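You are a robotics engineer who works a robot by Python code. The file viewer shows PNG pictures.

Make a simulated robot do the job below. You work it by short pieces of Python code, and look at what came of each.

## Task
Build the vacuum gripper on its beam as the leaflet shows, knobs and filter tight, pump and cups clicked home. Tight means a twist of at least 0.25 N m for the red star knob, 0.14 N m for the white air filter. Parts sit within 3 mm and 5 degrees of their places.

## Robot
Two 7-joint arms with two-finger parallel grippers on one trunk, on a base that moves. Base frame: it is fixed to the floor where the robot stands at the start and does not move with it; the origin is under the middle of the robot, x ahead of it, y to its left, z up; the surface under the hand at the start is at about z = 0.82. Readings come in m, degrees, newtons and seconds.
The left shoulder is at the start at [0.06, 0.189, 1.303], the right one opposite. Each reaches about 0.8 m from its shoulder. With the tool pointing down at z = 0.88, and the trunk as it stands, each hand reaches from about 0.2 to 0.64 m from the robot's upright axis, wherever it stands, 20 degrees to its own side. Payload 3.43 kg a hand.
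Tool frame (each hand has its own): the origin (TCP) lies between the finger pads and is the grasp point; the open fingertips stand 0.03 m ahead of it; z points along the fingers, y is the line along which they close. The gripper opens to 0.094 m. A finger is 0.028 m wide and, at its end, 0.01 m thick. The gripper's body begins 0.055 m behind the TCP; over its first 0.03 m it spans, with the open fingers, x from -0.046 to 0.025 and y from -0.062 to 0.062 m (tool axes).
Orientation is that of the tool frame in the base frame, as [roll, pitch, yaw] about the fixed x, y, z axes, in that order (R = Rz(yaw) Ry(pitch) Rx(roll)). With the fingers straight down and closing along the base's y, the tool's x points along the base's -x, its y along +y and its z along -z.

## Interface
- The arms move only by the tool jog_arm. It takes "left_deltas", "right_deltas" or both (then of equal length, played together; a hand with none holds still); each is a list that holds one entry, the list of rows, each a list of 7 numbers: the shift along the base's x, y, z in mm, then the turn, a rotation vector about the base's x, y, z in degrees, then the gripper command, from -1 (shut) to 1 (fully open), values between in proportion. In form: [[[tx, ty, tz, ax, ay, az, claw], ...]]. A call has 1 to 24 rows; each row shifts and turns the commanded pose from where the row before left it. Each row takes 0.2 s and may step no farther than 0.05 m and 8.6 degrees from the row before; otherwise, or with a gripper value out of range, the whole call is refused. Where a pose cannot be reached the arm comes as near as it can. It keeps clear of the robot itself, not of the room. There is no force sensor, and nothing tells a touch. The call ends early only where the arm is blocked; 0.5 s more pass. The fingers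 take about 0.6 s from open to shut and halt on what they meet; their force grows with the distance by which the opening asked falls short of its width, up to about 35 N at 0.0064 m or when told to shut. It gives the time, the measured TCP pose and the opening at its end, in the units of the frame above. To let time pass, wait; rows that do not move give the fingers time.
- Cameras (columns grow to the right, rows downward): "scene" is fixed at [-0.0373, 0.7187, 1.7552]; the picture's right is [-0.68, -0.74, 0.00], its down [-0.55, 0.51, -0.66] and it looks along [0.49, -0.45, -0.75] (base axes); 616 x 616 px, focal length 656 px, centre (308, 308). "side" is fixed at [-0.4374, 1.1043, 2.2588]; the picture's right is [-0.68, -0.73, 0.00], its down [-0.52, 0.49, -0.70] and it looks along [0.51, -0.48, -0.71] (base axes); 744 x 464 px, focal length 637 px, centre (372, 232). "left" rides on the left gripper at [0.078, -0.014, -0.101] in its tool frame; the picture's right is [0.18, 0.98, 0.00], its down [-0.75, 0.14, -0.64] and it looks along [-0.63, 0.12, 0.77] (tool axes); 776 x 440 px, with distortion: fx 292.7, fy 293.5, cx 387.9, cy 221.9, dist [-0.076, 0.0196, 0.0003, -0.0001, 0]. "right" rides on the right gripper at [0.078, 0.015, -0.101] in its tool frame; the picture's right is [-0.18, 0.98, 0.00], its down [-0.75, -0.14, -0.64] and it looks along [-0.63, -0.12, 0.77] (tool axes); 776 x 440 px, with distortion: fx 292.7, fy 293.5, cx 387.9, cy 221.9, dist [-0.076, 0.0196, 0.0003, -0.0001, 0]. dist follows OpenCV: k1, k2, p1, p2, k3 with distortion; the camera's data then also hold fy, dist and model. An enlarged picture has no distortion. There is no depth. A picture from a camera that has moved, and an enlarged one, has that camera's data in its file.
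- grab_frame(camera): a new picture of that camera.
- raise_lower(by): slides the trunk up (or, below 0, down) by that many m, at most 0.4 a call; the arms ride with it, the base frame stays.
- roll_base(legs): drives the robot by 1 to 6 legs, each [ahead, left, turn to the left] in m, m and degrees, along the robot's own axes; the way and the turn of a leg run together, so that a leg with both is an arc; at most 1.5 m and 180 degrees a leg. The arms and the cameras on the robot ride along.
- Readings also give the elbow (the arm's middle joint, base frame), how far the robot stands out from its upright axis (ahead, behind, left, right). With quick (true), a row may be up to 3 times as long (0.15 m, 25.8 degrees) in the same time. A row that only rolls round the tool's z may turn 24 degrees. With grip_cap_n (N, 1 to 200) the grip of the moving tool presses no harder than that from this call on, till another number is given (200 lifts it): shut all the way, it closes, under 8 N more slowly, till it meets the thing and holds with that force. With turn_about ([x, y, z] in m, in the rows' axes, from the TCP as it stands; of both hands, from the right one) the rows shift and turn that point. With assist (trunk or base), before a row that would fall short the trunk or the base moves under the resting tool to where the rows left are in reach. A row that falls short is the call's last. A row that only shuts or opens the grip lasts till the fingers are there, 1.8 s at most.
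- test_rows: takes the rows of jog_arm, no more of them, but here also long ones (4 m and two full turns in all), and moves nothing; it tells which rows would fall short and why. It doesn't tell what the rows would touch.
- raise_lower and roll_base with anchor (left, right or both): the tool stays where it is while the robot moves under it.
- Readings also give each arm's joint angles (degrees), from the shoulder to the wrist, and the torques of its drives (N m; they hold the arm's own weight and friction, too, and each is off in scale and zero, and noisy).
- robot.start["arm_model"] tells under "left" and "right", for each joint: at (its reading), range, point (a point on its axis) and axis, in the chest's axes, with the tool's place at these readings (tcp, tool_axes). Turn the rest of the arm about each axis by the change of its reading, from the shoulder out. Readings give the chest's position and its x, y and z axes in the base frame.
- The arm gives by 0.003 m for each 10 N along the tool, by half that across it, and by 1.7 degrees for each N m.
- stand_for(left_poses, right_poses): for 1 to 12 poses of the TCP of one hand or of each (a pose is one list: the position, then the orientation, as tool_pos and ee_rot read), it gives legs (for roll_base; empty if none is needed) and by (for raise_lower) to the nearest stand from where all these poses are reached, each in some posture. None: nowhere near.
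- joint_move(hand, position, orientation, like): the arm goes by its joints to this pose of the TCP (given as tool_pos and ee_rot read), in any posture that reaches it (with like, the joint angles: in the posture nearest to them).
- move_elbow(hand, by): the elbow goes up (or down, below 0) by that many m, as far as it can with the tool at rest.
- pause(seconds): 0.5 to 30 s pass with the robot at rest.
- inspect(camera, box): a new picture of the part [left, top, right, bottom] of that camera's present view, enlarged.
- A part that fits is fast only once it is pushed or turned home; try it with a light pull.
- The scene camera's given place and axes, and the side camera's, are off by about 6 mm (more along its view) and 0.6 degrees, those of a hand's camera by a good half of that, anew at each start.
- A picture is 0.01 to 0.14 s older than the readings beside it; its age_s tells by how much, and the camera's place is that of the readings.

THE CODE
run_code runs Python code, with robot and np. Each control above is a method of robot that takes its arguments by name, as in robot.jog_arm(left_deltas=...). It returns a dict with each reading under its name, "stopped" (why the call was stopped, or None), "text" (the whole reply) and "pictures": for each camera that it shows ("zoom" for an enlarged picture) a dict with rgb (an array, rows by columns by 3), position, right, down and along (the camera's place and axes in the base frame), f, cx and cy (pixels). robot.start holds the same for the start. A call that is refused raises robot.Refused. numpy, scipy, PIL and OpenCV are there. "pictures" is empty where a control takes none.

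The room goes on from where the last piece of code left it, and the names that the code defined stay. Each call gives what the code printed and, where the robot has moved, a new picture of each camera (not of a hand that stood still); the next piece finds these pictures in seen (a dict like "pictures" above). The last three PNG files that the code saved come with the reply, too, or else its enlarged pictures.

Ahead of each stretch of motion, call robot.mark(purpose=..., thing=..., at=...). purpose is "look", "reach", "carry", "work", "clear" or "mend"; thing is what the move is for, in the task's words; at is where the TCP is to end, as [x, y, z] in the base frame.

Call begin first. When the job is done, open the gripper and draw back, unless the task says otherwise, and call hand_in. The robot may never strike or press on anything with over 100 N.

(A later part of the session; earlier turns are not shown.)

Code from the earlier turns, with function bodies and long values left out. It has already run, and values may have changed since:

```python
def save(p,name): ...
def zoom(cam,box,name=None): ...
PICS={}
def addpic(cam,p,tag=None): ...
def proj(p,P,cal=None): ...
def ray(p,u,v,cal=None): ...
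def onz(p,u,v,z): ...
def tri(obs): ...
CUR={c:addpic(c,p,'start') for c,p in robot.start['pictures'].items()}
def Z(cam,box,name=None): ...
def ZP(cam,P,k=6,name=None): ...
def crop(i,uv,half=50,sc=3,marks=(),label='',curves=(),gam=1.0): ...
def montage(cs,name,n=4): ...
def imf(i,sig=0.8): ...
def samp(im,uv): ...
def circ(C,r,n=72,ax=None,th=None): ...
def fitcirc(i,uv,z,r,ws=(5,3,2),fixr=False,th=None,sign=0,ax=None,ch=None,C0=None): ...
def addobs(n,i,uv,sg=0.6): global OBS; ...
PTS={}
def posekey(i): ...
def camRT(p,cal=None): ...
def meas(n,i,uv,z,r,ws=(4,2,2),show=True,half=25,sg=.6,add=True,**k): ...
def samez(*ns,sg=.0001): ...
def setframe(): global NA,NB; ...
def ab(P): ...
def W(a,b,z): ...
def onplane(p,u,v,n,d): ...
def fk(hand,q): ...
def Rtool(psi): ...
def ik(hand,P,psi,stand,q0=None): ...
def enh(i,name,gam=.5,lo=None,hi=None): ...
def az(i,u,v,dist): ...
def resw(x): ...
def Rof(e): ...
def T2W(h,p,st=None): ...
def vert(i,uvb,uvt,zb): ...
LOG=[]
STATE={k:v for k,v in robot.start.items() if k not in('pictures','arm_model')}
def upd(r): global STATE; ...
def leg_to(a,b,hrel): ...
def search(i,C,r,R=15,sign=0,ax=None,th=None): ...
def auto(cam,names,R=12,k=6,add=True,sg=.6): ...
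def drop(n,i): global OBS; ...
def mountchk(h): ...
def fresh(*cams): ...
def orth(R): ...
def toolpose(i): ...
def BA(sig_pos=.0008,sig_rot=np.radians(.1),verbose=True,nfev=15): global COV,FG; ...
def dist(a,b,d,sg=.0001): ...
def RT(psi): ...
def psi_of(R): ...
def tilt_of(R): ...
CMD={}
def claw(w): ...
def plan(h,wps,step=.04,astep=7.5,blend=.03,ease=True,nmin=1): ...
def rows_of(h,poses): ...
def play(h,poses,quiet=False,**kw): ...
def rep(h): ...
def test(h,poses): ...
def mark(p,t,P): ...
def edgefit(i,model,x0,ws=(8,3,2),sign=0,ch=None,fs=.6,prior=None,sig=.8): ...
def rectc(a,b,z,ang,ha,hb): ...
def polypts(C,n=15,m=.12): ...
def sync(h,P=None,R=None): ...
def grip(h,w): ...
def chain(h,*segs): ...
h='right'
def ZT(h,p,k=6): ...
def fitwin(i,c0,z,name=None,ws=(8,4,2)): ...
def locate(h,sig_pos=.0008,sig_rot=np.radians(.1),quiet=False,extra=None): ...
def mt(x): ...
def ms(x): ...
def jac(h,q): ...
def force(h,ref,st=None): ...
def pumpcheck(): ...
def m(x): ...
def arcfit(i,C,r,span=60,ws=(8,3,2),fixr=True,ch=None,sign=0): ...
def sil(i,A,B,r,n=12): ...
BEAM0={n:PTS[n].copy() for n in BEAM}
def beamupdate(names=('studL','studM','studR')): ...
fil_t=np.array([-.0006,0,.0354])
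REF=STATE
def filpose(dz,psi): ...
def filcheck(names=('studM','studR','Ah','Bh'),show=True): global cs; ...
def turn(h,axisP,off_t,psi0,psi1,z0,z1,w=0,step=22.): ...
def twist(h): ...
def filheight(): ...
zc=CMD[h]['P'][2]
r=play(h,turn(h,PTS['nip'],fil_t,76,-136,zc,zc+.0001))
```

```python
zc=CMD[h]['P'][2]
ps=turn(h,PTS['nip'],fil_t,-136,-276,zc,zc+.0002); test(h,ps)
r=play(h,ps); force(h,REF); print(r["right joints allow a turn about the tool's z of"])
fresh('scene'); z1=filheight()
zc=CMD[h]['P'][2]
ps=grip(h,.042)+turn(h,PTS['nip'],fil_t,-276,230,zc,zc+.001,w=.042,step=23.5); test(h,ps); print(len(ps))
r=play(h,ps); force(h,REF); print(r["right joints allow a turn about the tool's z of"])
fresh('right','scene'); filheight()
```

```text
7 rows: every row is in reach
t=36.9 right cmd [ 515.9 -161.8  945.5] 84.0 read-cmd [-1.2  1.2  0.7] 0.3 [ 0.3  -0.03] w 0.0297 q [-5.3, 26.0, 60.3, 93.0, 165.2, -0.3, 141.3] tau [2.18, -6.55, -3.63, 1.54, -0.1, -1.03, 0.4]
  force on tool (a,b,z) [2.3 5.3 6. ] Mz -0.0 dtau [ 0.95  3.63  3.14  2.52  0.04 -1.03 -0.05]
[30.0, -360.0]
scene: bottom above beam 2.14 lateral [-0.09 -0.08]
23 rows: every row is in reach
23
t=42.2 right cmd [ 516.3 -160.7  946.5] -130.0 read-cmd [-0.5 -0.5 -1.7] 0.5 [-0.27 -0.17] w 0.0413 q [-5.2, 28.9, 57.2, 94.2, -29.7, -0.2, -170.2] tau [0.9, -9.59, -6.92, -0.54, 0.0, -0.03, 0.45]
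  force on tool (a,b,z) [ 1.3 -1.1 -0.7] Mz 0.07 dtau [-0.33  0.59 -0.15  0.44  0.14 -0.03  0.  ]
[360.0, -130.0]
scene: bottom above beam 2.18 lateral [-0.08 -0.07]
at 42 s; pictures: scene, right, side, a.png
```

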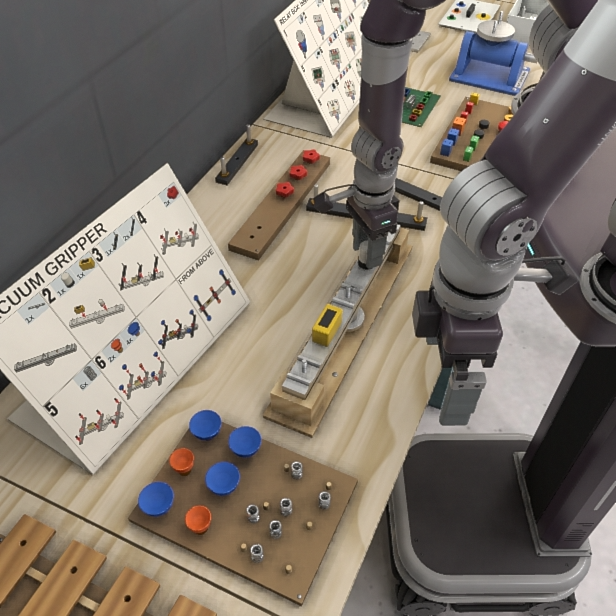

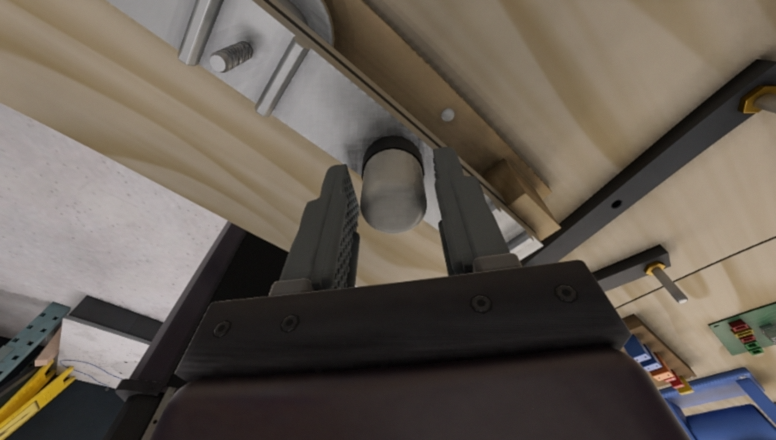

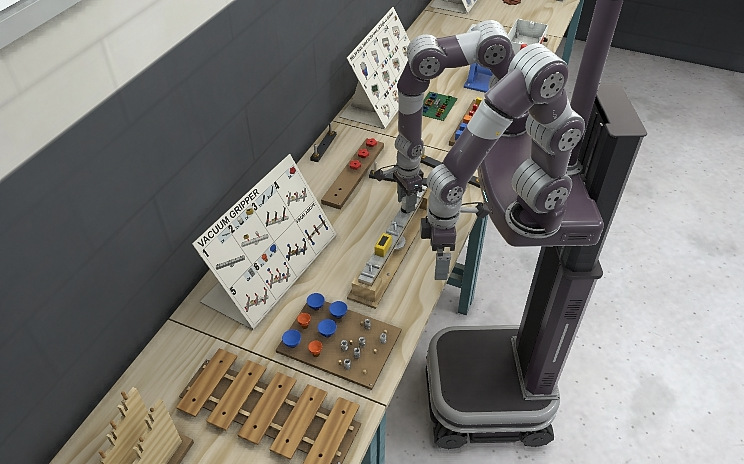

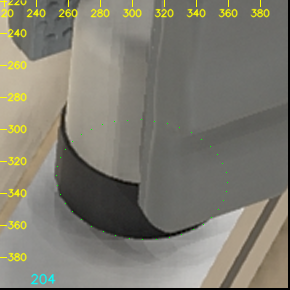

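```python
P,R=toolpose(CUR['right'])
def filin():
    P,R=toolpose(CUR['right']); Cn=P+R@fil_t
    i=ZP('right',Cn,3.5)
    def m(x):
        t=camRT(PICS[i])[1]-Cn; a0=np.arctan2(t[1],t[0]); th=a0+np.radians(np.linspace(-75,75,50)); return circ(P+R@(x/1e3),.0155,th=th),np.stack([-np.sin(th),np.cos(th),0*th],1)
    x,rms,q=edgefit(i,m,fil_t*1e3-[0,0,2],ws=(14,4,2),ch=[1,1,1]); print('collar top in tool',x.round(2),round(rms,2)); return x
filin()
zc=CMD[h]['P'][2]
ps=turn(h,PTS['nip'],[0,0],230,320,zc,zc+.001,w=.040,step=23.5)
ps+=[(ps[-1][0],ps[-1][1],0)]
r=play(h,ps); force(h,REF); fresh('right'); filin()
zc=CMD[h]['P'][2]
r=play(h,turn(h,PTS['nip'],[0,0],320,-80,zc,zc-.0018,step=23)); force(h,REF); print(r["right joints allow a turn about the tool's z of"])
fresh('right','scene'); filheight()
```

```text
collar top in tool [-0.96 -0.32 33.59] 0.04
t=44.3 right cmd [ 515.9 -161.2  947.5] -40.0 read-cmd [-0.7 -0.8 -0.5] -0.1 [-0.28 -0.02] w 0.0296 q [-5.3, 28.5, 57.3, 94.4, -115.8, 0.0, -173.4] tau [1.51, -9.02, -5.88, 0.9, -0.14, 0.06, 0.28]
  force on tool (a,b,z) [ 2.2  3.2 -3.1] Mz -0.09 dtau [ 0.28  1.16  0.89  1.88  0.    0.06 -0.17]
collar top in tool [-1.09  0.03 35.43] 0.24
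t=48.3 right cmd [ 515.9 -161.2  945.7] -80.0 read-cmd [-2.9 -0.5 -0.8] -0.3 [-0.21  0.06] w 0.0296 q [-5.0, 17.5, 74.8, 81.2, 1.8, 6.5, 109.1] tau [2.25, -7.73, -5.4, -0.09, -0.18, 0.37, 0.39]
  force on tool (a,b,z) [-1.5  3.2  5.6] Mz -0.02 dtau [ 1.02  2.45  1.37  0.89 -0.04  0.37 -0.06]
[220.0, -360.0]
scene: bottom above beam 0.45 lateral [-0.33 -0.29]
at 48 s; pictures: scene, right, side, a.png
```

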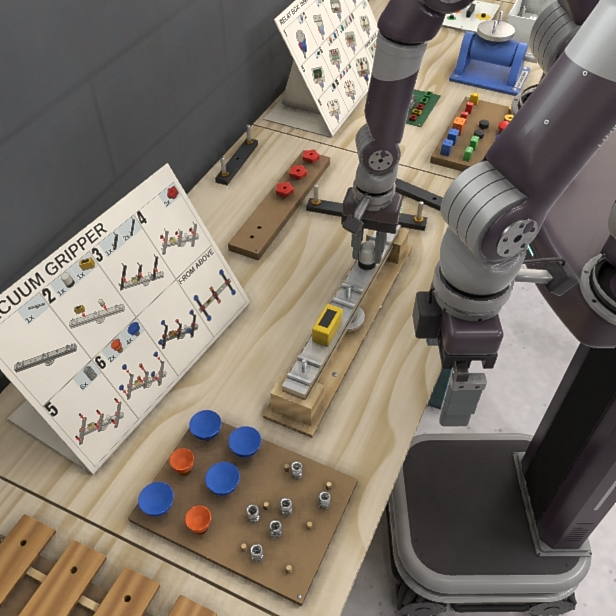

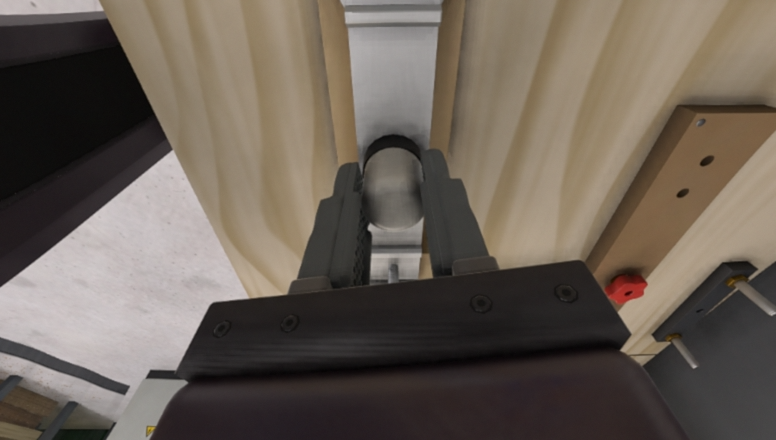

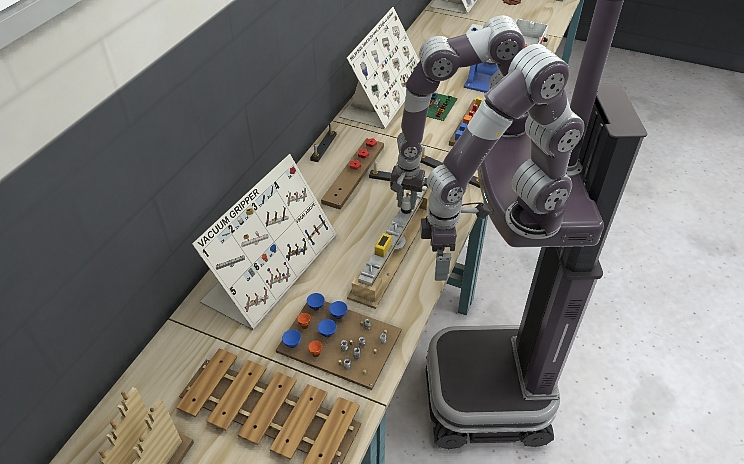

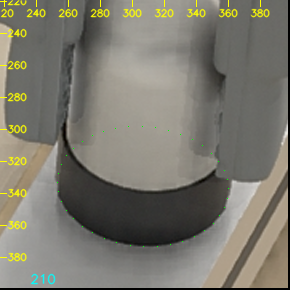

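```python
psi=-80; zc=CMD[h]['P'][2]
for k,d in enumerate([60,30,30,30,20]):
    r=play(h,turn(h,PTS['nip'],[-.0005,0],psi,psi-d,zc,zc,step=20),grip_cap_n=10,quiet=True); psi-=d
    fresh('scene'); print(psi,twist(h),'dpsi',round((psi_of(Rof(STATE['right_ee_rot']))-psi+180)%360-180,1)); filheight()
    if twist(h)[0]>.56: break
rep(h)
```

```text
-140 (0.46, -0.2, 3.2, 167.7) dpsi -0.4
scene: bottom above beam 0.2 lateral [-0.33 -0.29]
-170 (0.41, 0.0, 27.0, 173.8) dpsi -0.2
scene: bottom above beam 0.07 lateral [-0.33 -0.28]
-200 (0.36, -0.04, 57.0, 173.9) dpsi -0.1
scene: bottom above beam -0.07 lateral [-0.33 -0.28]
-230 (0.36, -0.09, 86.9, 173.9) dpsi -0.1
scene: bottom above beam -0.15 lateral [-0.34 -0.29]
-250 (0.33, 0.04, 106.9, 173.8) dpsi -0.3
scene: bottom above beam -0.24 lateral [-0.3  -0.26]
t=52.5 right cmd [ 516.1 -161.7  945.7] 110.0 read-cmd [-1.8 -0.3 -0.7] -0.3 [0.15 0.16] w 0.0297 q [-5.1, 26.7, 60.6, 92.3, 106.9, 0.1, 173.8] tau [2.46, -9.18, -6.12, 0.92, 0.04, -0.97, 0.33]
at 52 s; pictures: scene, right, side, a.png
```

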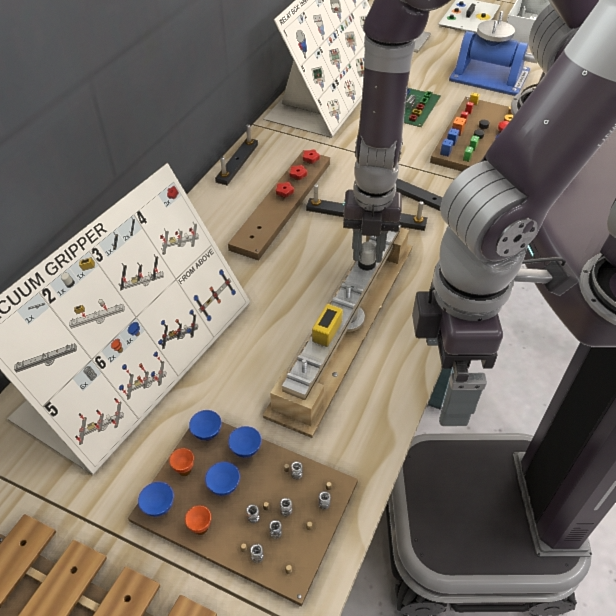

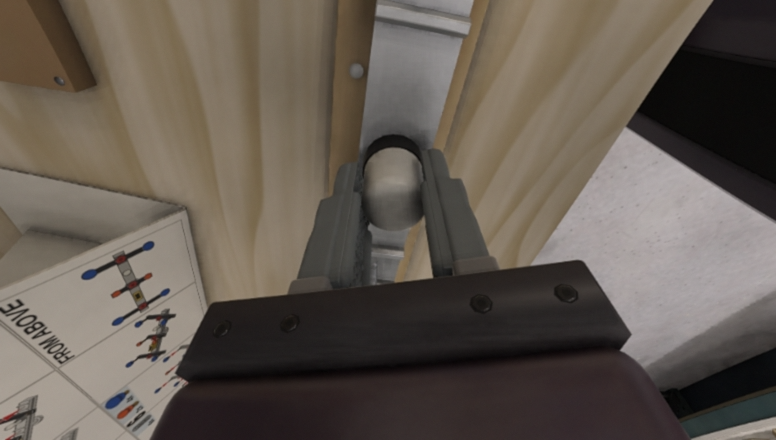

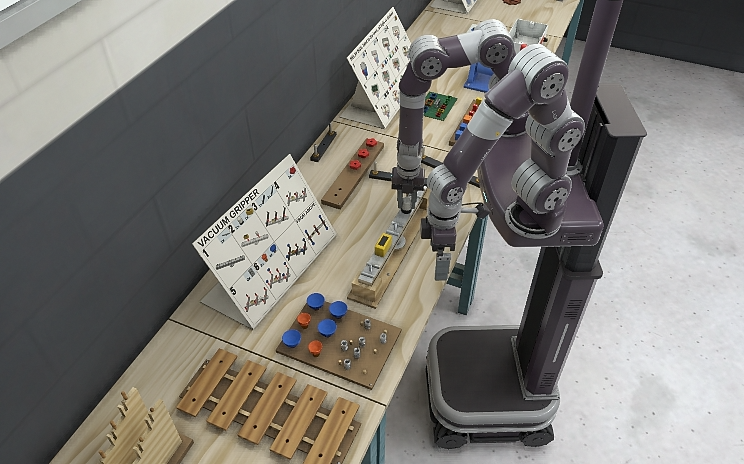

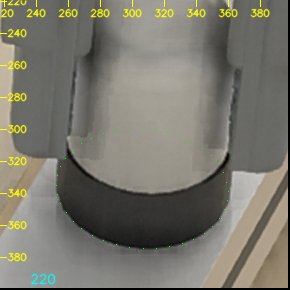

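```python
for k,d in enumerate([25,15,14]):
    r=play(h,turn(h,PTS['nip'],[-.0005,0],psi,psi-d,zc,zc,step=13),quiet=True); psi-=d
    fresh('scene'); print(psi,twist(h),'dpsi',round((psi_of(Rof(STATE['right_ee_rot']))-psi+180)%360-180,1)); filheight()
    if twist(h)[0]>.56: break
rep(h)
```

```text
-275 (0.51, 0.18, 132.1, 173.7) dpsi 0.0
scene: bottom above beam -0.36 lateral [-0.32 -0.27]
-290 (0.38, -0.1, 147.0, 173.6) dpsi 0.2
scene: bottom above beam -0.4 lateral [-0.31 -0.26]
-304 (0.45, 0.09, 161.3, 173.5) dpsi 0.1
scene: bottom above beam -0.38 lateral [-0.32 -0.27]
t=55.4 right cmd [ 515.7 -161.6  945.7] 56.0 read-cmd [-1.7 -1.7 -1.1] 0.1 [ 0.33 -0.22] w 0.0298 q [-5.4, 25.8, 62.1, 91.2, 161.3, -0.7, 173.5] tau [1.02, -9.02, -6.84, -0.34, 0.09, 0.04, 0.45]
at 55 s; pictures: scene, right, side, a.png
```

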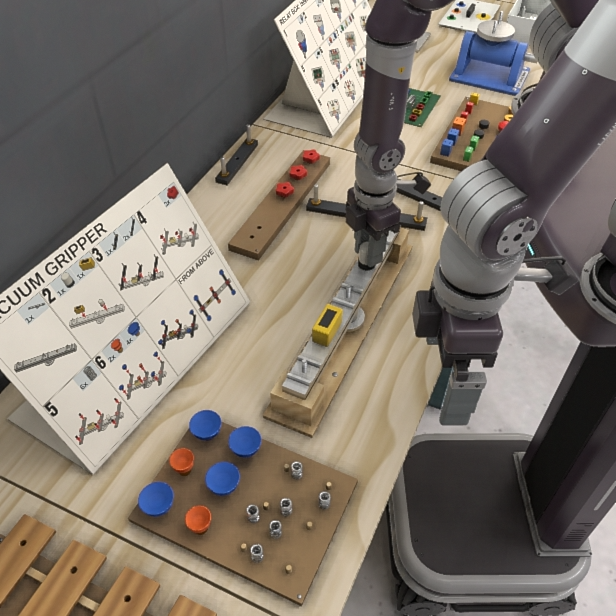

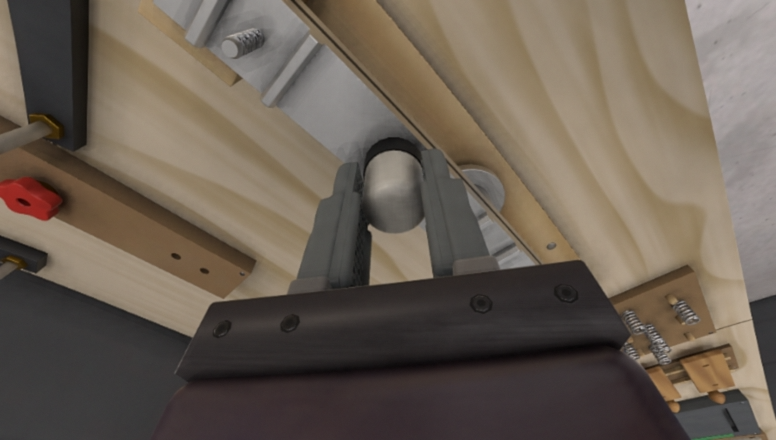

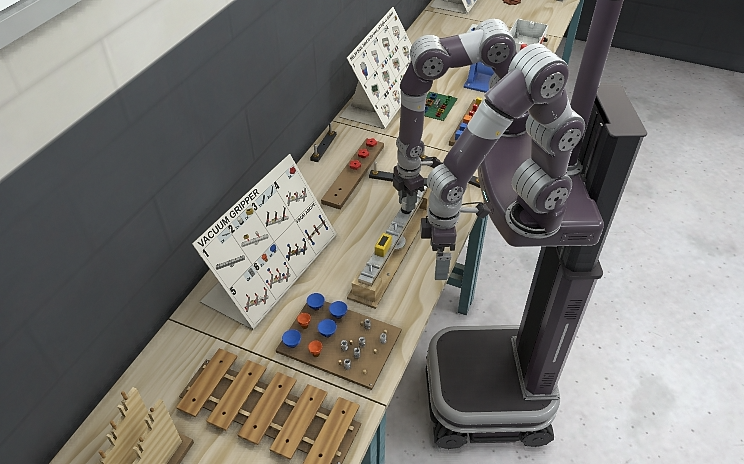

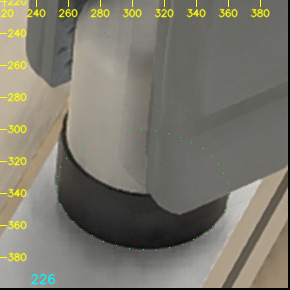

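```python
for k in range(3):
    upd(robot.pause(seconds=.5)); print(STATE['time'],STATE['right_joint torques'],STATE['right_tool_pos'],STATE['left_joint torques'][6])
fresh('right'); filin()
print([ (s_['right_joint torques'][6]) for s_ in LOG])
print([ (s_['left_joint torques'][6]) for s_ in LOG])
i=ZT('right',[0,0,.03],4); enh(i,'a.png',gam=.5)
```

```text
55.9 [1.22, -9.2, -6.65, -0.37, 0.05, -0.09, 0.4] [0.5371, 0.0484, 0.9446] -0.04
56.4 [0.9, -9.81, -6.17, -0.68, 0.0, -0.16, 0.44] [0.5371, 0.0484, 0.9446] 0.01
56.9 [1.22, -9.67, -6.02, -0.81, -0.05, -0.16, 0.42] [0.5371, 0.0484, 0.9446] -0.02
collar top in tool [-2.73 -0.02 35.66] 0.23
[0.3, 0.34, 0.44, 0.39, 0.44, 0.4, 0.44, 0.43, 0.37, 0.34, 0.42, 0.39, 0.42, 0.45, 0.41, 0.35, 0.4, 0.43, 0.4, 0.45, 0.28, 0.39, 0.46, 0.41, 0.36, 0.36, 0.33, 0.51, 0.38, 0.45, 0.4, 0.44, 0.42]
[-0.01, -0.03, -0.04, -0.03, -0.04, -0.07, 0.0, -0.03, 0.01, -0.08, -0.03, -0.01, -0.05, -0.05, -0.03, -0.02, -0.06, -0.01, -0.09, -0.02, -0.01, 0.0, -0.03, -0.04, -0.02, -0.03, -0.01, -0.07, -0.05, -0.01, -0.04, 0.01, -0.02]
at 57 s; pictures: scene, side, a.png
```

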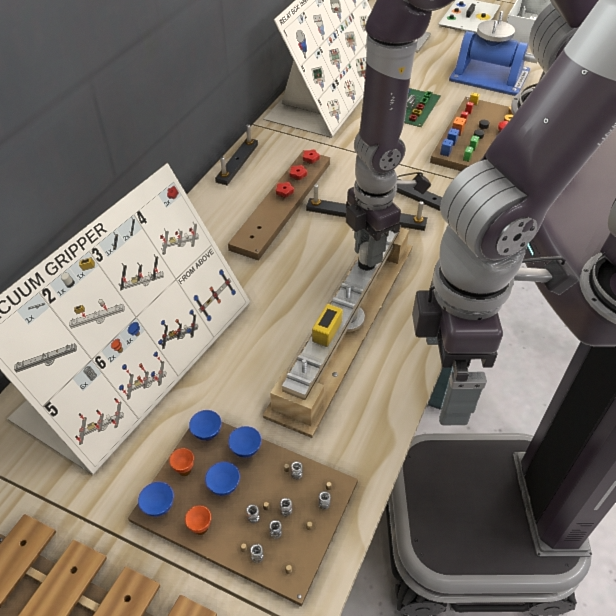

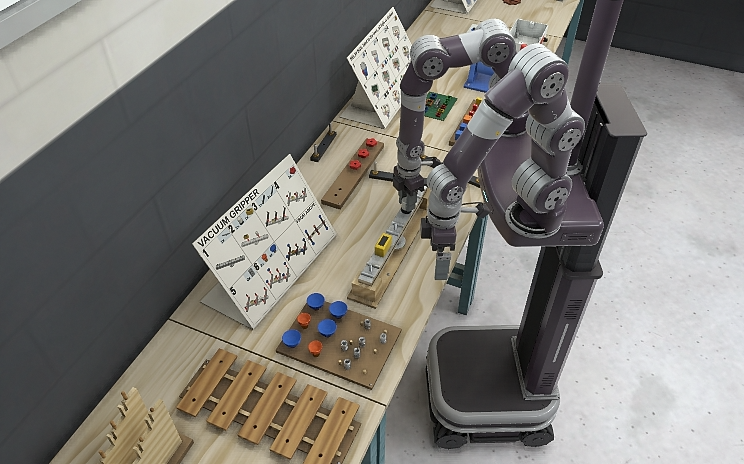

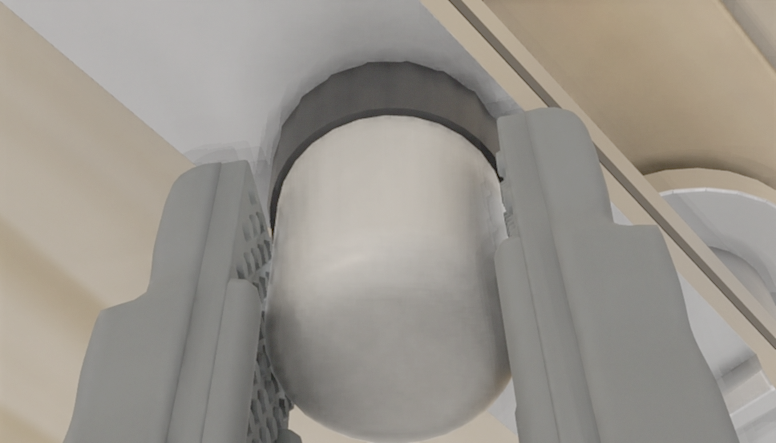

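```python
beamupdate(('studL','studM'))
zc=CMD[h]['P'][2]
ps=grip(h,.042)+turn(h,PTS['nip'],[0,0],-304,60,zc,zc+.0005,w=.040,step=23.5)
r=play(h,ps); print(r["right joints allow a turn about the tool's z of"])
fresh('right','scene'); x=filin(); filheight()
i=ZT('right',[0.012,0,.042],6); enh(i,'b.png',gam=.5); iref=i
```

```text
studL [ 0.17 -0.46] 0.19; studM [-1.21  1.25] 0.21; 
Traceback (most recent call last):
  File "code58", line 5, in <module>
    r=play(h,ps); print(r["right joints allow a turn about the tool's z of"])
  File "code28", line 40, in play
    ps=poses[k:k+24]; r=robot.jog_arm(**{h+'_deltas':[rows_of(h,ps)]},**kw); upd(r)
                        ~~~~~~~~~~~~~^^^^^^^^^^^^^^^^^^^^^^^^^^^^^^^^^^^^^^
Refused: row 2 steps farther than a row can; nothing moved
at 57 s; pictures: scene, side, 305_zoom.png, 306_zoom.png
```

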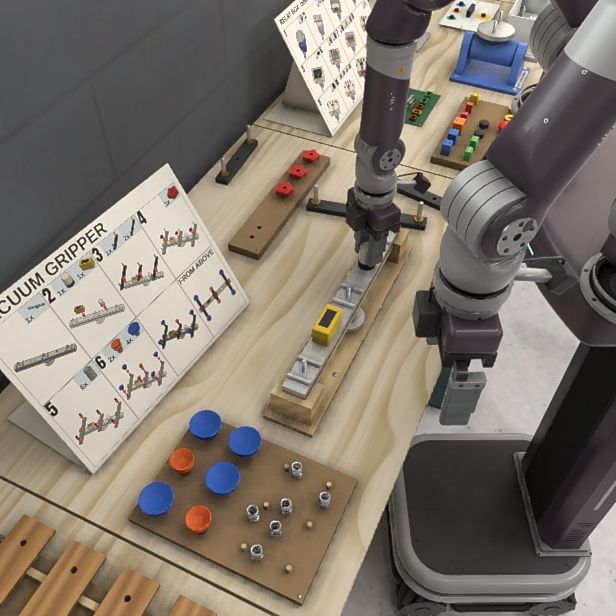

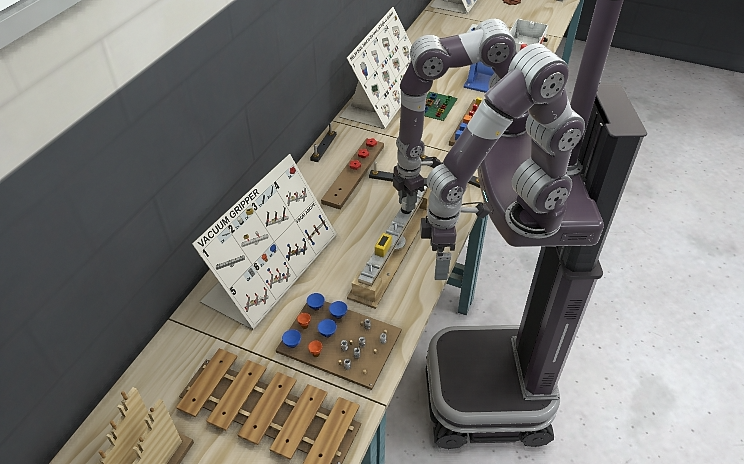

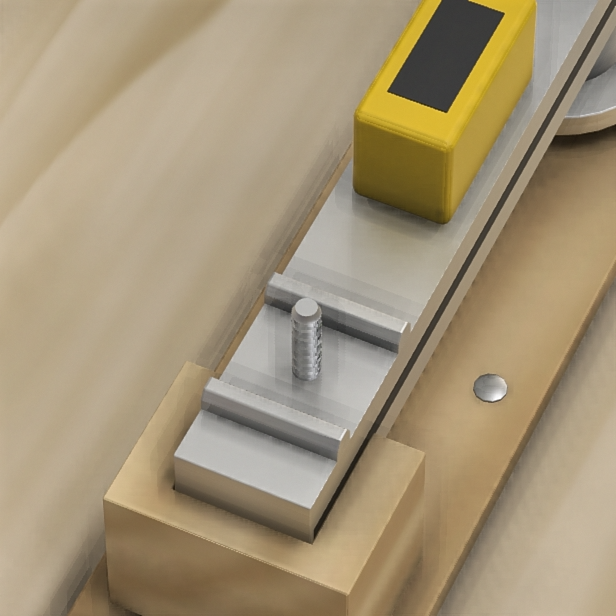

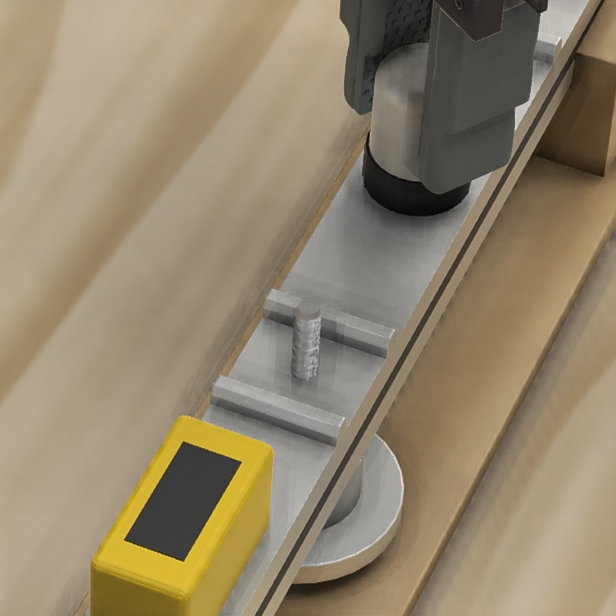

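```python
def setbeam(aL,aR,db):
    for n in BEAM0:
        f=(ab(BEAM0[n])[1]-.1094)/(-.3594); PTS[n]=BEAM0[n]+NA*(aL+f*(aR-aL))/1e3+NB*db/1e3
setbeam(.17,0,-.5)
zc=CMD[h]['P'][2]
ps=grip(h,.042)+turn(h,PTS['nip'],[0,0],-304,60,zc,zc+.0005,w=.040,step=23.5)
r=play(h,ps); print(r["right joints allow a turn about the tool's z of"])
fresh('right','scene'); x=filin(); filheight()
i=ZT('right',[0.012,0,.042],6); enh(i,'b.png',gam=.5); iref=i
```

```text
t=60.8 right cmd [ 515.6 -161.2  946.2] 60.0 read-cmd [-1.  -1.9 -1.2] 0.3 [-0.09  0.05] w 0.0409 q [-5.2, 35.4, 47.0, 101.8, -0.4, -4.3, -29.0] tau [0.97, -9.72, -6.14, -0.47, 0.02, 0.02, 0.39]
[360.0, -140.0]
collar top in tool [-2.15  0.17 35.91] 0.23
scene: bottom above beam -0.24 lateral [-0.09 -0.08]
at 61 s; pictures: scene, right, side, a.png, b.png
```

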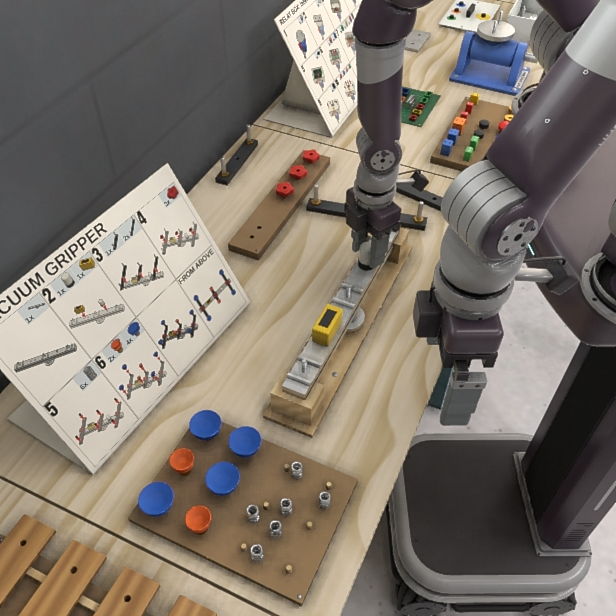

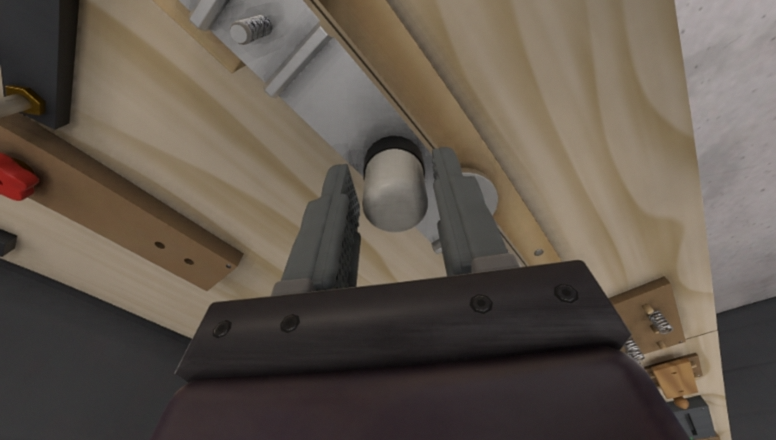

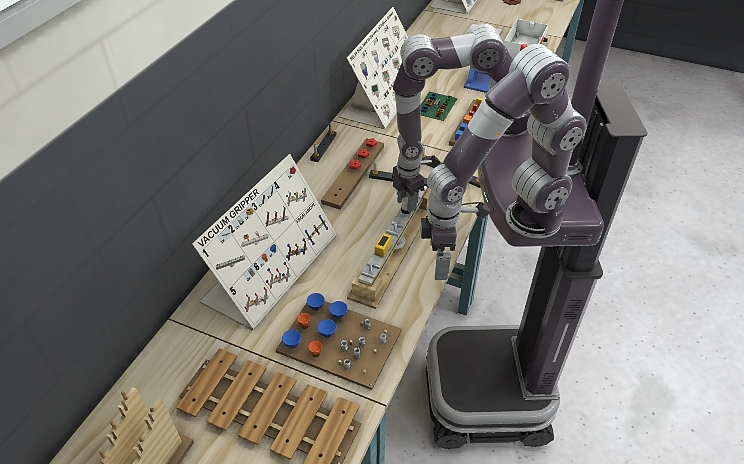

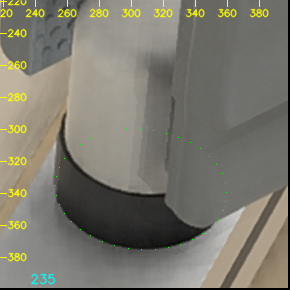

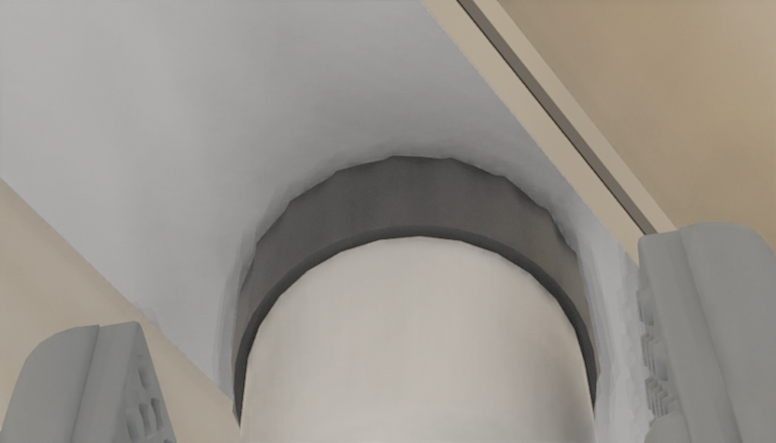

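```python
def facet():
    P,R=toolpose(CUR['right']); x=filin()/1e3; i=ZT('right',[0.010,0,.040],6); im=imf(i,.7).mean(2)[...,None]
    th=np.radians(np.arange(-52,52,.5)); rr_=np.arange(.0148,.0162,.00002); e=[]
    for t in th:
        q=proj(i,P+(x+np.stack([rr_*np.cos(t),rr_*np.sin(t),0*rr_],1))@R.T); g=np.abs(np.gradient(samp(im,q)[:,0]))**3; e.append((g*rr_).sum()/g.sum())
    e=np.array(e)*1e3; e-=np.polyval(np.polyfit(th,e,4),th); out=[]
    for N in(20,24,28,32):
        c=(e*np.exp(1j*N*th)).mean(); out.append((N,round(abs(c)*1e3,1),round(np.degrees(np.angle(c))/N,1)))
    print('facets',out); return i
facet()
c=CMD[h]; AX=c['P']+c['R']@np.array([-.00215,.00017,0]); zc=c['P'][2]
mark('work','white air filter',AX)
play(h,[(AX,c['R'],.036),(AX,c['R'],0)],grip_cap_n=25); fresh('right'); facet()
psi=60
for k in range(3):
    r=play(h,turn(h,AX,[0,0],psi,psi-5,zc,zc,step=5),quiet=True); psi-=5
    fresh('right'); print(psi,twist(h),'dpsi',round((psi_of(Rof(STATE['right_ee_rot']))-psi+180)%360-180,1)); i=facet()
    if twist(h)[0]>.66: break
enh(i,'b.png',gam=.5)
```

```text
collar top in tool [-2.18  0.17 35.97] 0.23
facets [(20, np.float64(2.4), np.float64(-3.7)), (24, np.float64(2.4), np.float64(6.5)), (28, np.float64(18.6), np.float64(-1.8)), (32, np.float64(2.1), np.float64(4.9))]
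t=62.0 right cmd [ 516.5 -159.2  946.2] 60.0 read-cmd [-1.4 -1.8 -1.3] 0.2 [ 0.12 -0.19] w 0.0296 q [-5.4, 35.2, 47.1, 101.2, 2.6, -3.6, -31.9] tau [1.59, -11.37, -7.51, -1.02, 0.12, -0.28, 0.31]
collar top in tool [-0.33  0.01 36.28] 0.16
facets [(20, np.float64(2.5), np.float64(-2.1)), (24, np.float64(1.8), np.float64(6.0)), (28, np.float64(20.2), np.float64(-1.8)), (32, np.float64(2.0), np.float64(3.9))]
55 (0.6, 0.29, 1.4, -26.0) dpsi 0.4
collar top in tool [-0.31  0.   36.25] 0.22
facets [(20, np.float64(3.1), np.float64(-2.8)), (24, np.float64(3.0), np.float64(5.4)), (28, np.float64(20.4), np.float64(-2.0)), (32, np.float64(2.2), np.float64(3.6))]
50 (0.85, 0.04, 1.3, -21.0) dpsi 0.5
collar top in tool [-0.31  0.   36.22] 0.11
facets [(20, np.float64(3.9), np.float64(-2.5)), (24, np.float64(3.9), np.float64(5.5)), (28, np.float64(21.6), np.float64(-2.0)), (32, np.float64(2.4), np.float64(3.7))]
at 63 s; pictures: scene, right, side, b.png
```

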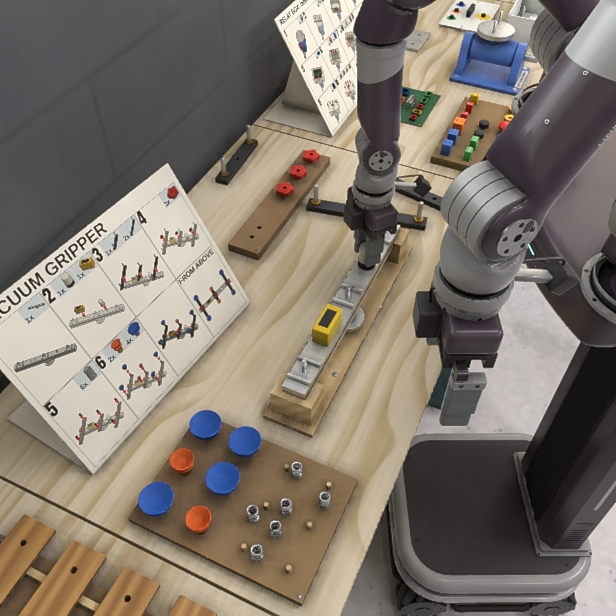

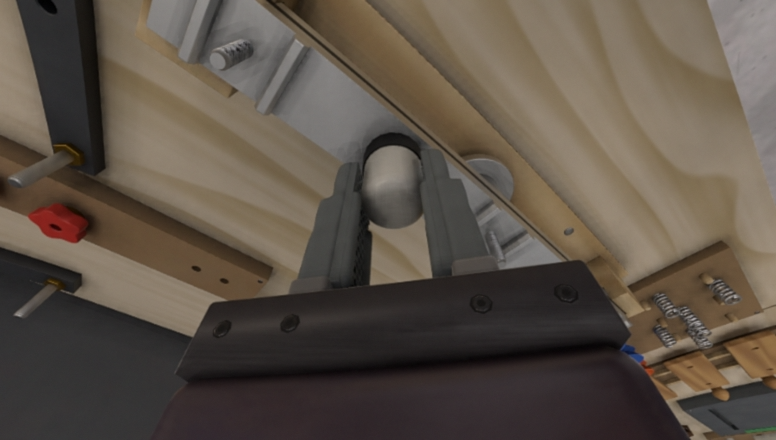

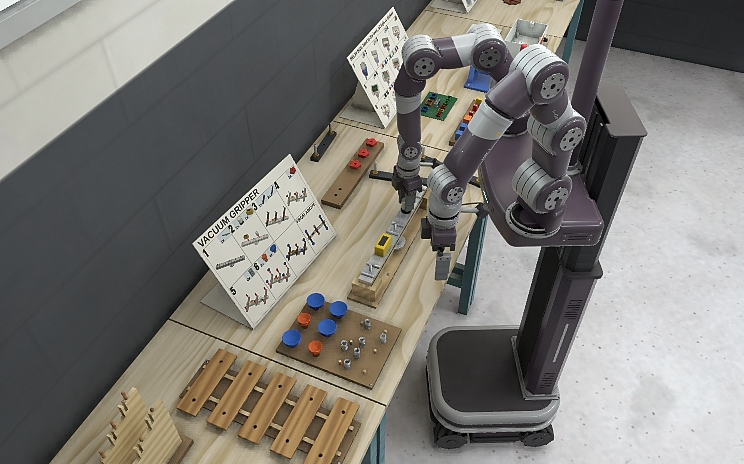

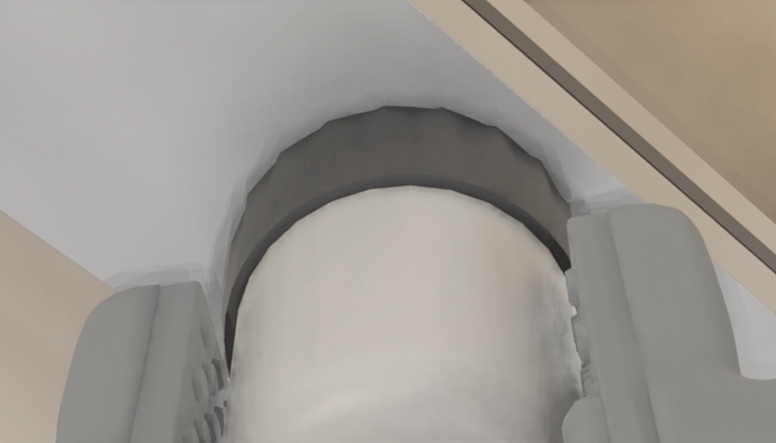

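```python
def barframe(a,b,ang):
    c,s_=np.cos(np.radians(ang)),np.sin(np.radians(ang)); return W(a,b,0),c*NA+s_*NB,-s_*NA+c*NB
cs=[]
ZB=.8341
BARS={}
for n,ang in(('Ah',10.7),('Sh',93.5),('Bh',-10)):
    c=ab(PTS[n]); i=ZP('scene',PTS[n],4.5); L=.085 if n=='Sh' else .13
    def m(x):
        O,e1,e2=barframe(c[0],c[1],x[0]); s_=np.linspace(-.045,.045,30)*(1 if n=='Sh' else 1.8)
        Pp=np.vstack([O+s_[:,None]*e1+sg*x[1]/1e3*e2+[0,0,z] for sg,z in ((1,ZB if n=='Sh' else x[2]/1e3),(-1,x[2]/1e3 if n=='Sh' else ZB))]); return Pp,np.repeat([e1],60,0)
    def m(x):
        O,e1,e2=barframe(c[0],c[1],x[0]); s_=np.linspace(-.045,.045,30)*(1 if n=='Sh' else 1.8)
        Pp=np.vstack([O+s_[:,None]*e1+sg*.015*e2+[0,0,z/1e3] for sg,z in ((1,x[1]),(-1,x[2]))]); return Pp,np.repeat([e1],60,0)
    x,rms,q=edgefit(i,m,[ang,820.3,834],ws=(6,3,2)); print(n,c*1e3,x,rms); BARS[n]=x[0]
    cs.append(crop(i,proj(i,PTS[n]),half=220,sc=1,curves=[q]))
montage(cs,'a.png',3)
```

```text
Ah [ 594.7935 -370.3513  833.3899] [ 10.5153 820.3578 833.609 ] 0.24653226918641138
Sh [ 939.0104 -419.7593  833.3973] [ 93.8777 820.8465 833.6528] 0.03375164690927982
Bh [ 476.227  -474.91    833.3929] [-11.185  820.5368 833.6236] 0.12764665146490053
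at 63 s; pictures: a.png
```

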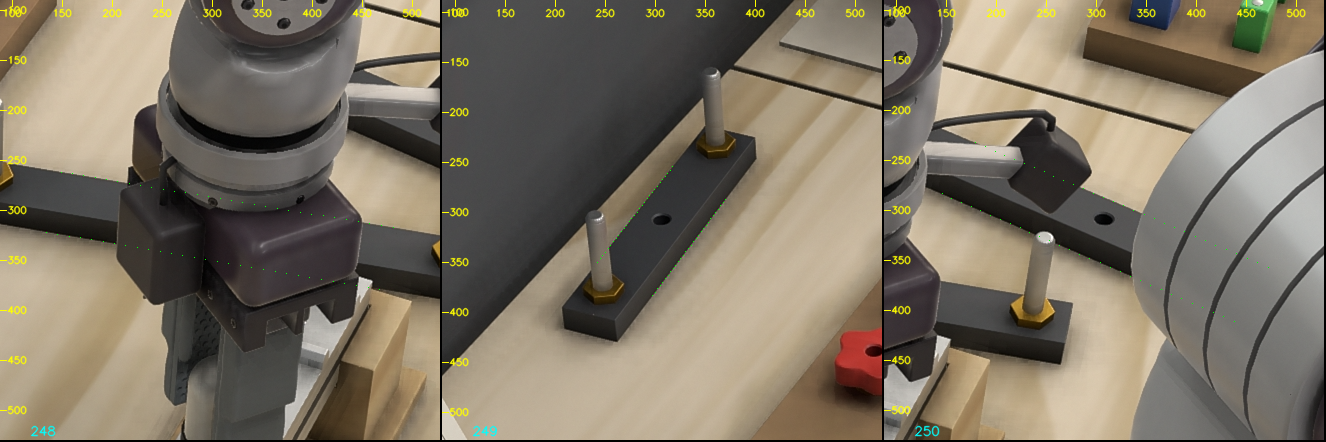

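```python
def bargrasp(n,z,off=.039):
    c=ab(PTS[n]); O,e1,e2=barframe(c[0],c[1],BARS[n]); return O+off*e1+[0,0,z]
mark('clear','white air filter',CMD[h]['P']+[0,0,.05])
play(h,grip(h,.046),quiet=True,grip_cap_n=200)
tgt=bargrasp('Ah',.882)
ps=chain(h,lambda:plan(h,[(CMD[h]['P']+[0,0,.05],48,.05),(W(.545,-.21,1.0),38,.052),(W(.625,-.35,.95),14,.054),(tgt+[0,0,.016],BARS['Ah'],.054)],blend=.025),lambda:plan(h,[(tgt,BARS['Ah'],None)],step=.008,ease=False)); test(h,ps)
mark('reach','long bar',tgt)
r=play(h,ps); fresh('right','scene'); print(r["right joints allow a turn about the tool's z of"])
cs=[]; auto('right',['Ah'],R=25); montage(cs,'a.png')
```

```text
12 rows: every row is in reach
t=67.5 right cmd [ 633.1 -363.2  882. ] 10.5 read-cmd [-14.8  19.4  56.9] 4.4 [-0.07 -0.12] w 0.0534 q [32.8, 60.5, 6.9, 111.7, -6.9, 0.7, -15.3] tau [1.17, -12.38, -6.54, -0.92, -0.06, -0.08, 0.37]
[350.0, -310.0]
Ah right 253 d px [-1.8 -0.9] rms 0.23 d mm [-0.08 -0.21]
at 68 s; pictures: scene, right, side, a.png
```

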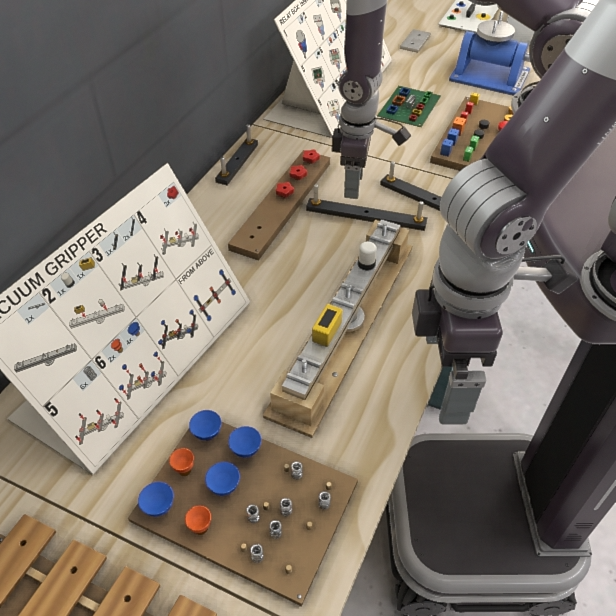

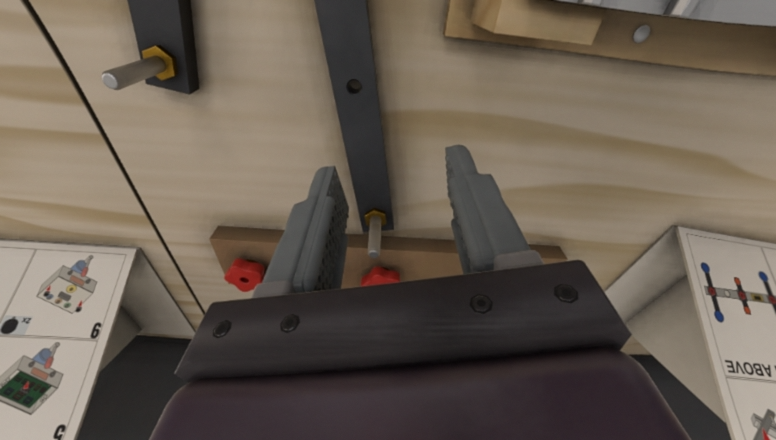

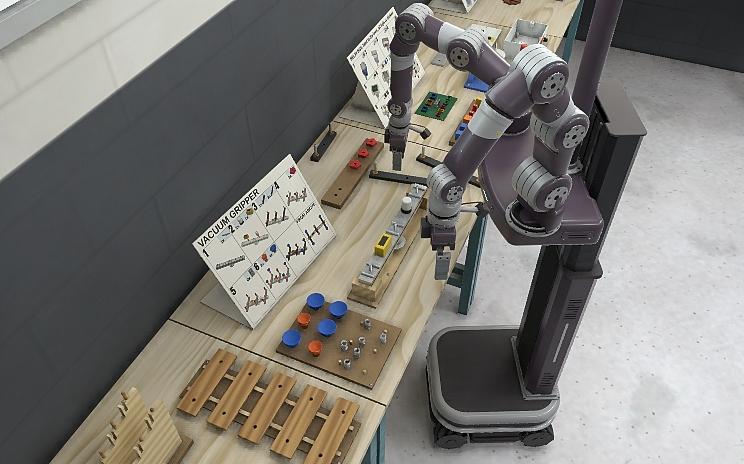

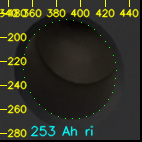

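```python
print(r['text']); print(r['stopped']); print([ (ab(p[0])*1e3).round(1) for p in ps])
montage(cs,'a.png')
```

```text
time: 67.5
left_tool_pos: [0.1745, 0.3253, 1.1978]
left_ee_rot: [-180.0, -0.2, -131.8]
left_width: 0.0941
left_joint angles: [23.9, -3.2, 21.4, 127.5, 0.0, 34.3, -23.9]
left_joint torques: [-0.27, -5.74, -6.79, -3.84, -0.11, 0.0, 0.01]
left_elbow: [0.1177, 0.1528, 1.6068]
right_tool_pos: [0.7032, -0.0776, 0.9389]
right_ee_rot: [-179.9, -0.1, -142.3]
right_width: 0.0534
right_joint angles: [32.8, 60.5, 6.9, 111.7, -6.9, 0.7, -15.3]
right_joint torques: [1.17, -12.38, -6.54, -0.92, -0.06, -0.08, 0.37]
right_elbow: [0.6655, -0.0907, 1.4183]
right hand out of reach, approached as far as the arm can: row 8 (row 8: the arm can't take that pose from this posture; short by 0.012 m and 2.0 degrees)
right joints allow a turn about the tool's z of: [350.0, -310.0]
trunk travel left (down, up): [-0.878, 0.112]
robot x, y, heading: [0.2004, -0.0836, 48.3]
stands out: [0.406, 0.238, 0.353, 0.43]
chest position: [0.1981, -0.0861, 1.3079]
chest axes: [[0.6653, 0.7466, -0.0015], [-0.7466, 0.6653, 0.0007], [0.0015, 0.0007, 1.0]]
None
[array([ 516.5, -159.2,  967.3]), array([ 522.6, -170.1,  993.9]), array([ 539.8, -200.6,  998.3]), array([ 558.1, -232.9,  991.8]), array([ 576.3, -264.7,  980.5]), array([ 594.4, -296.5,  969.1]), array([ 612.6, -328.3,  957.8]), array([ 626.1, -351.7,  936.9]), array([ 631.1, -360. ,  910.8]), array([ 633.1, -363.2,  898. ]), array([ 633.1, -363.2,  890. ]), array([ 633.1, -363.2,  882. ])]
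at 68 s; pictures: a.png
```

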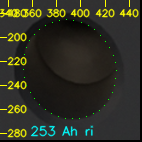

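```python
def play(h,poses,quiet=False,**kw):
    r=None
    for k in range(0,len(poses),24):
        ps=poses[k:k+24]; r=robot.jog_arm(**{h+'_deltas':[rows_of(h,ps)]},**kw); upd(r)
        CMD[h]=dict(P=ps[-1][0],R=ps[-1][1],w=ps[-1][2])
        odd=[l_ for l_ in r['text'].split('\n') if any(s_ in l_ for s_ in('reach','short','block','back'))]
        if r.get('stopped') or odd:
            print('!!',r.get('stopped'),odd); CMD[h]=dict(P=np.array(STATE[h+'_tool_pos']),R=Rof(STATE[h+'_ee_rot']),w=ps[-1][2]); rep(h); raise RuntimeError('stopped')
    if not quiet: rep(h)
    return r
def barfit(n,i=None,s0=-.06,s1=.02):
    c=ab(PTS[n]); O,e1,e2=barframe(c[0],c[1],BARS[n])
    i=ZP('right',O+e1*(s0+s1)/2+[0,0,.8337],2.0) if i is None else i
    def m(x):
        O,e1,e2=barframe(c[0],c[1],x[0]); s_=np.linspace(s0,s1,40)
        Pp=np.vstack([O+s_[:,None]*e1+(sg*x[2]+x[1])/1e3*e2+[0,0,.8337] for sg in (1,-1)]); return Pp,np.repeat([e1],80,0)
    x,rms,q=edgefit(i,m,[BARS[n],0,15],ws=(10,3,2)); print(n,'ang,off,halfwidth',x.round(2),round(rms,2))
    cs.append(crop(i,(388,221),half=220,sc=1,curves=[q],gam=.6)); return x
cs=[]
auto('right',['K3'],R=25)
P,R=locate('right'); barfit('Ah',s0=-.04,s1=.08); montage(cs,'a.png')
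CMD[h]['P']=P;CMD[h]['R']=R
cs=[]
for n in('Ah','Bh'):
    c=ab(PTS[n]); i=ZP('scene',PTS[n],4.5); ang=BARS[n]
    def m(x):
        O,e1,e2=barframe(c[0],c[1],x[0]); s_=np.linspace(-.08 if n=='Ah' else 0,.08,30)
        Pp=np.vstack([O+s_[:,None]*e1+sg*.015*e2+[0,0,z/1e3] for sg,z in ((1,x[1]),(-1,x[2]))]); return Pp,np.repeat([e1],60,0)
    x,rms,q=edgefit(i,m,[ang,820.6,833.6],ws=(4,2)); print(n,x,rms); BARS[n]=x[0]
g=bargrasp('Ah',.8535)
ps=plan(h,[(g+[0,0,.04],BARS['Ah'],.052),(g,BARS['Ah'],.046)],step=.02,blend=.01); test(h,ps)
```

```text
K3 right 254 d px [ 3.3 -5.1] rms 0.26 d mm [-1.46  0.9 ]
locate right [ 617.68 -342.83  939.66] 14.91 [-0.04 -0.09] sd [0.19 0.26 0.36] res [('Ah', 0.2), ('K3', 0.3)] []
Ah ang,off,halfwidth [10.63  0.69 15.63] 0.22
Ah [ 10.5475 820.4167 833.681 ] 0.20378198461002
Bh [-11.0581 820.5659 833.7003] 0.015810384221277184
7 rows: every row is in reach
at 68 s; pictures: scene, side, a.png
```

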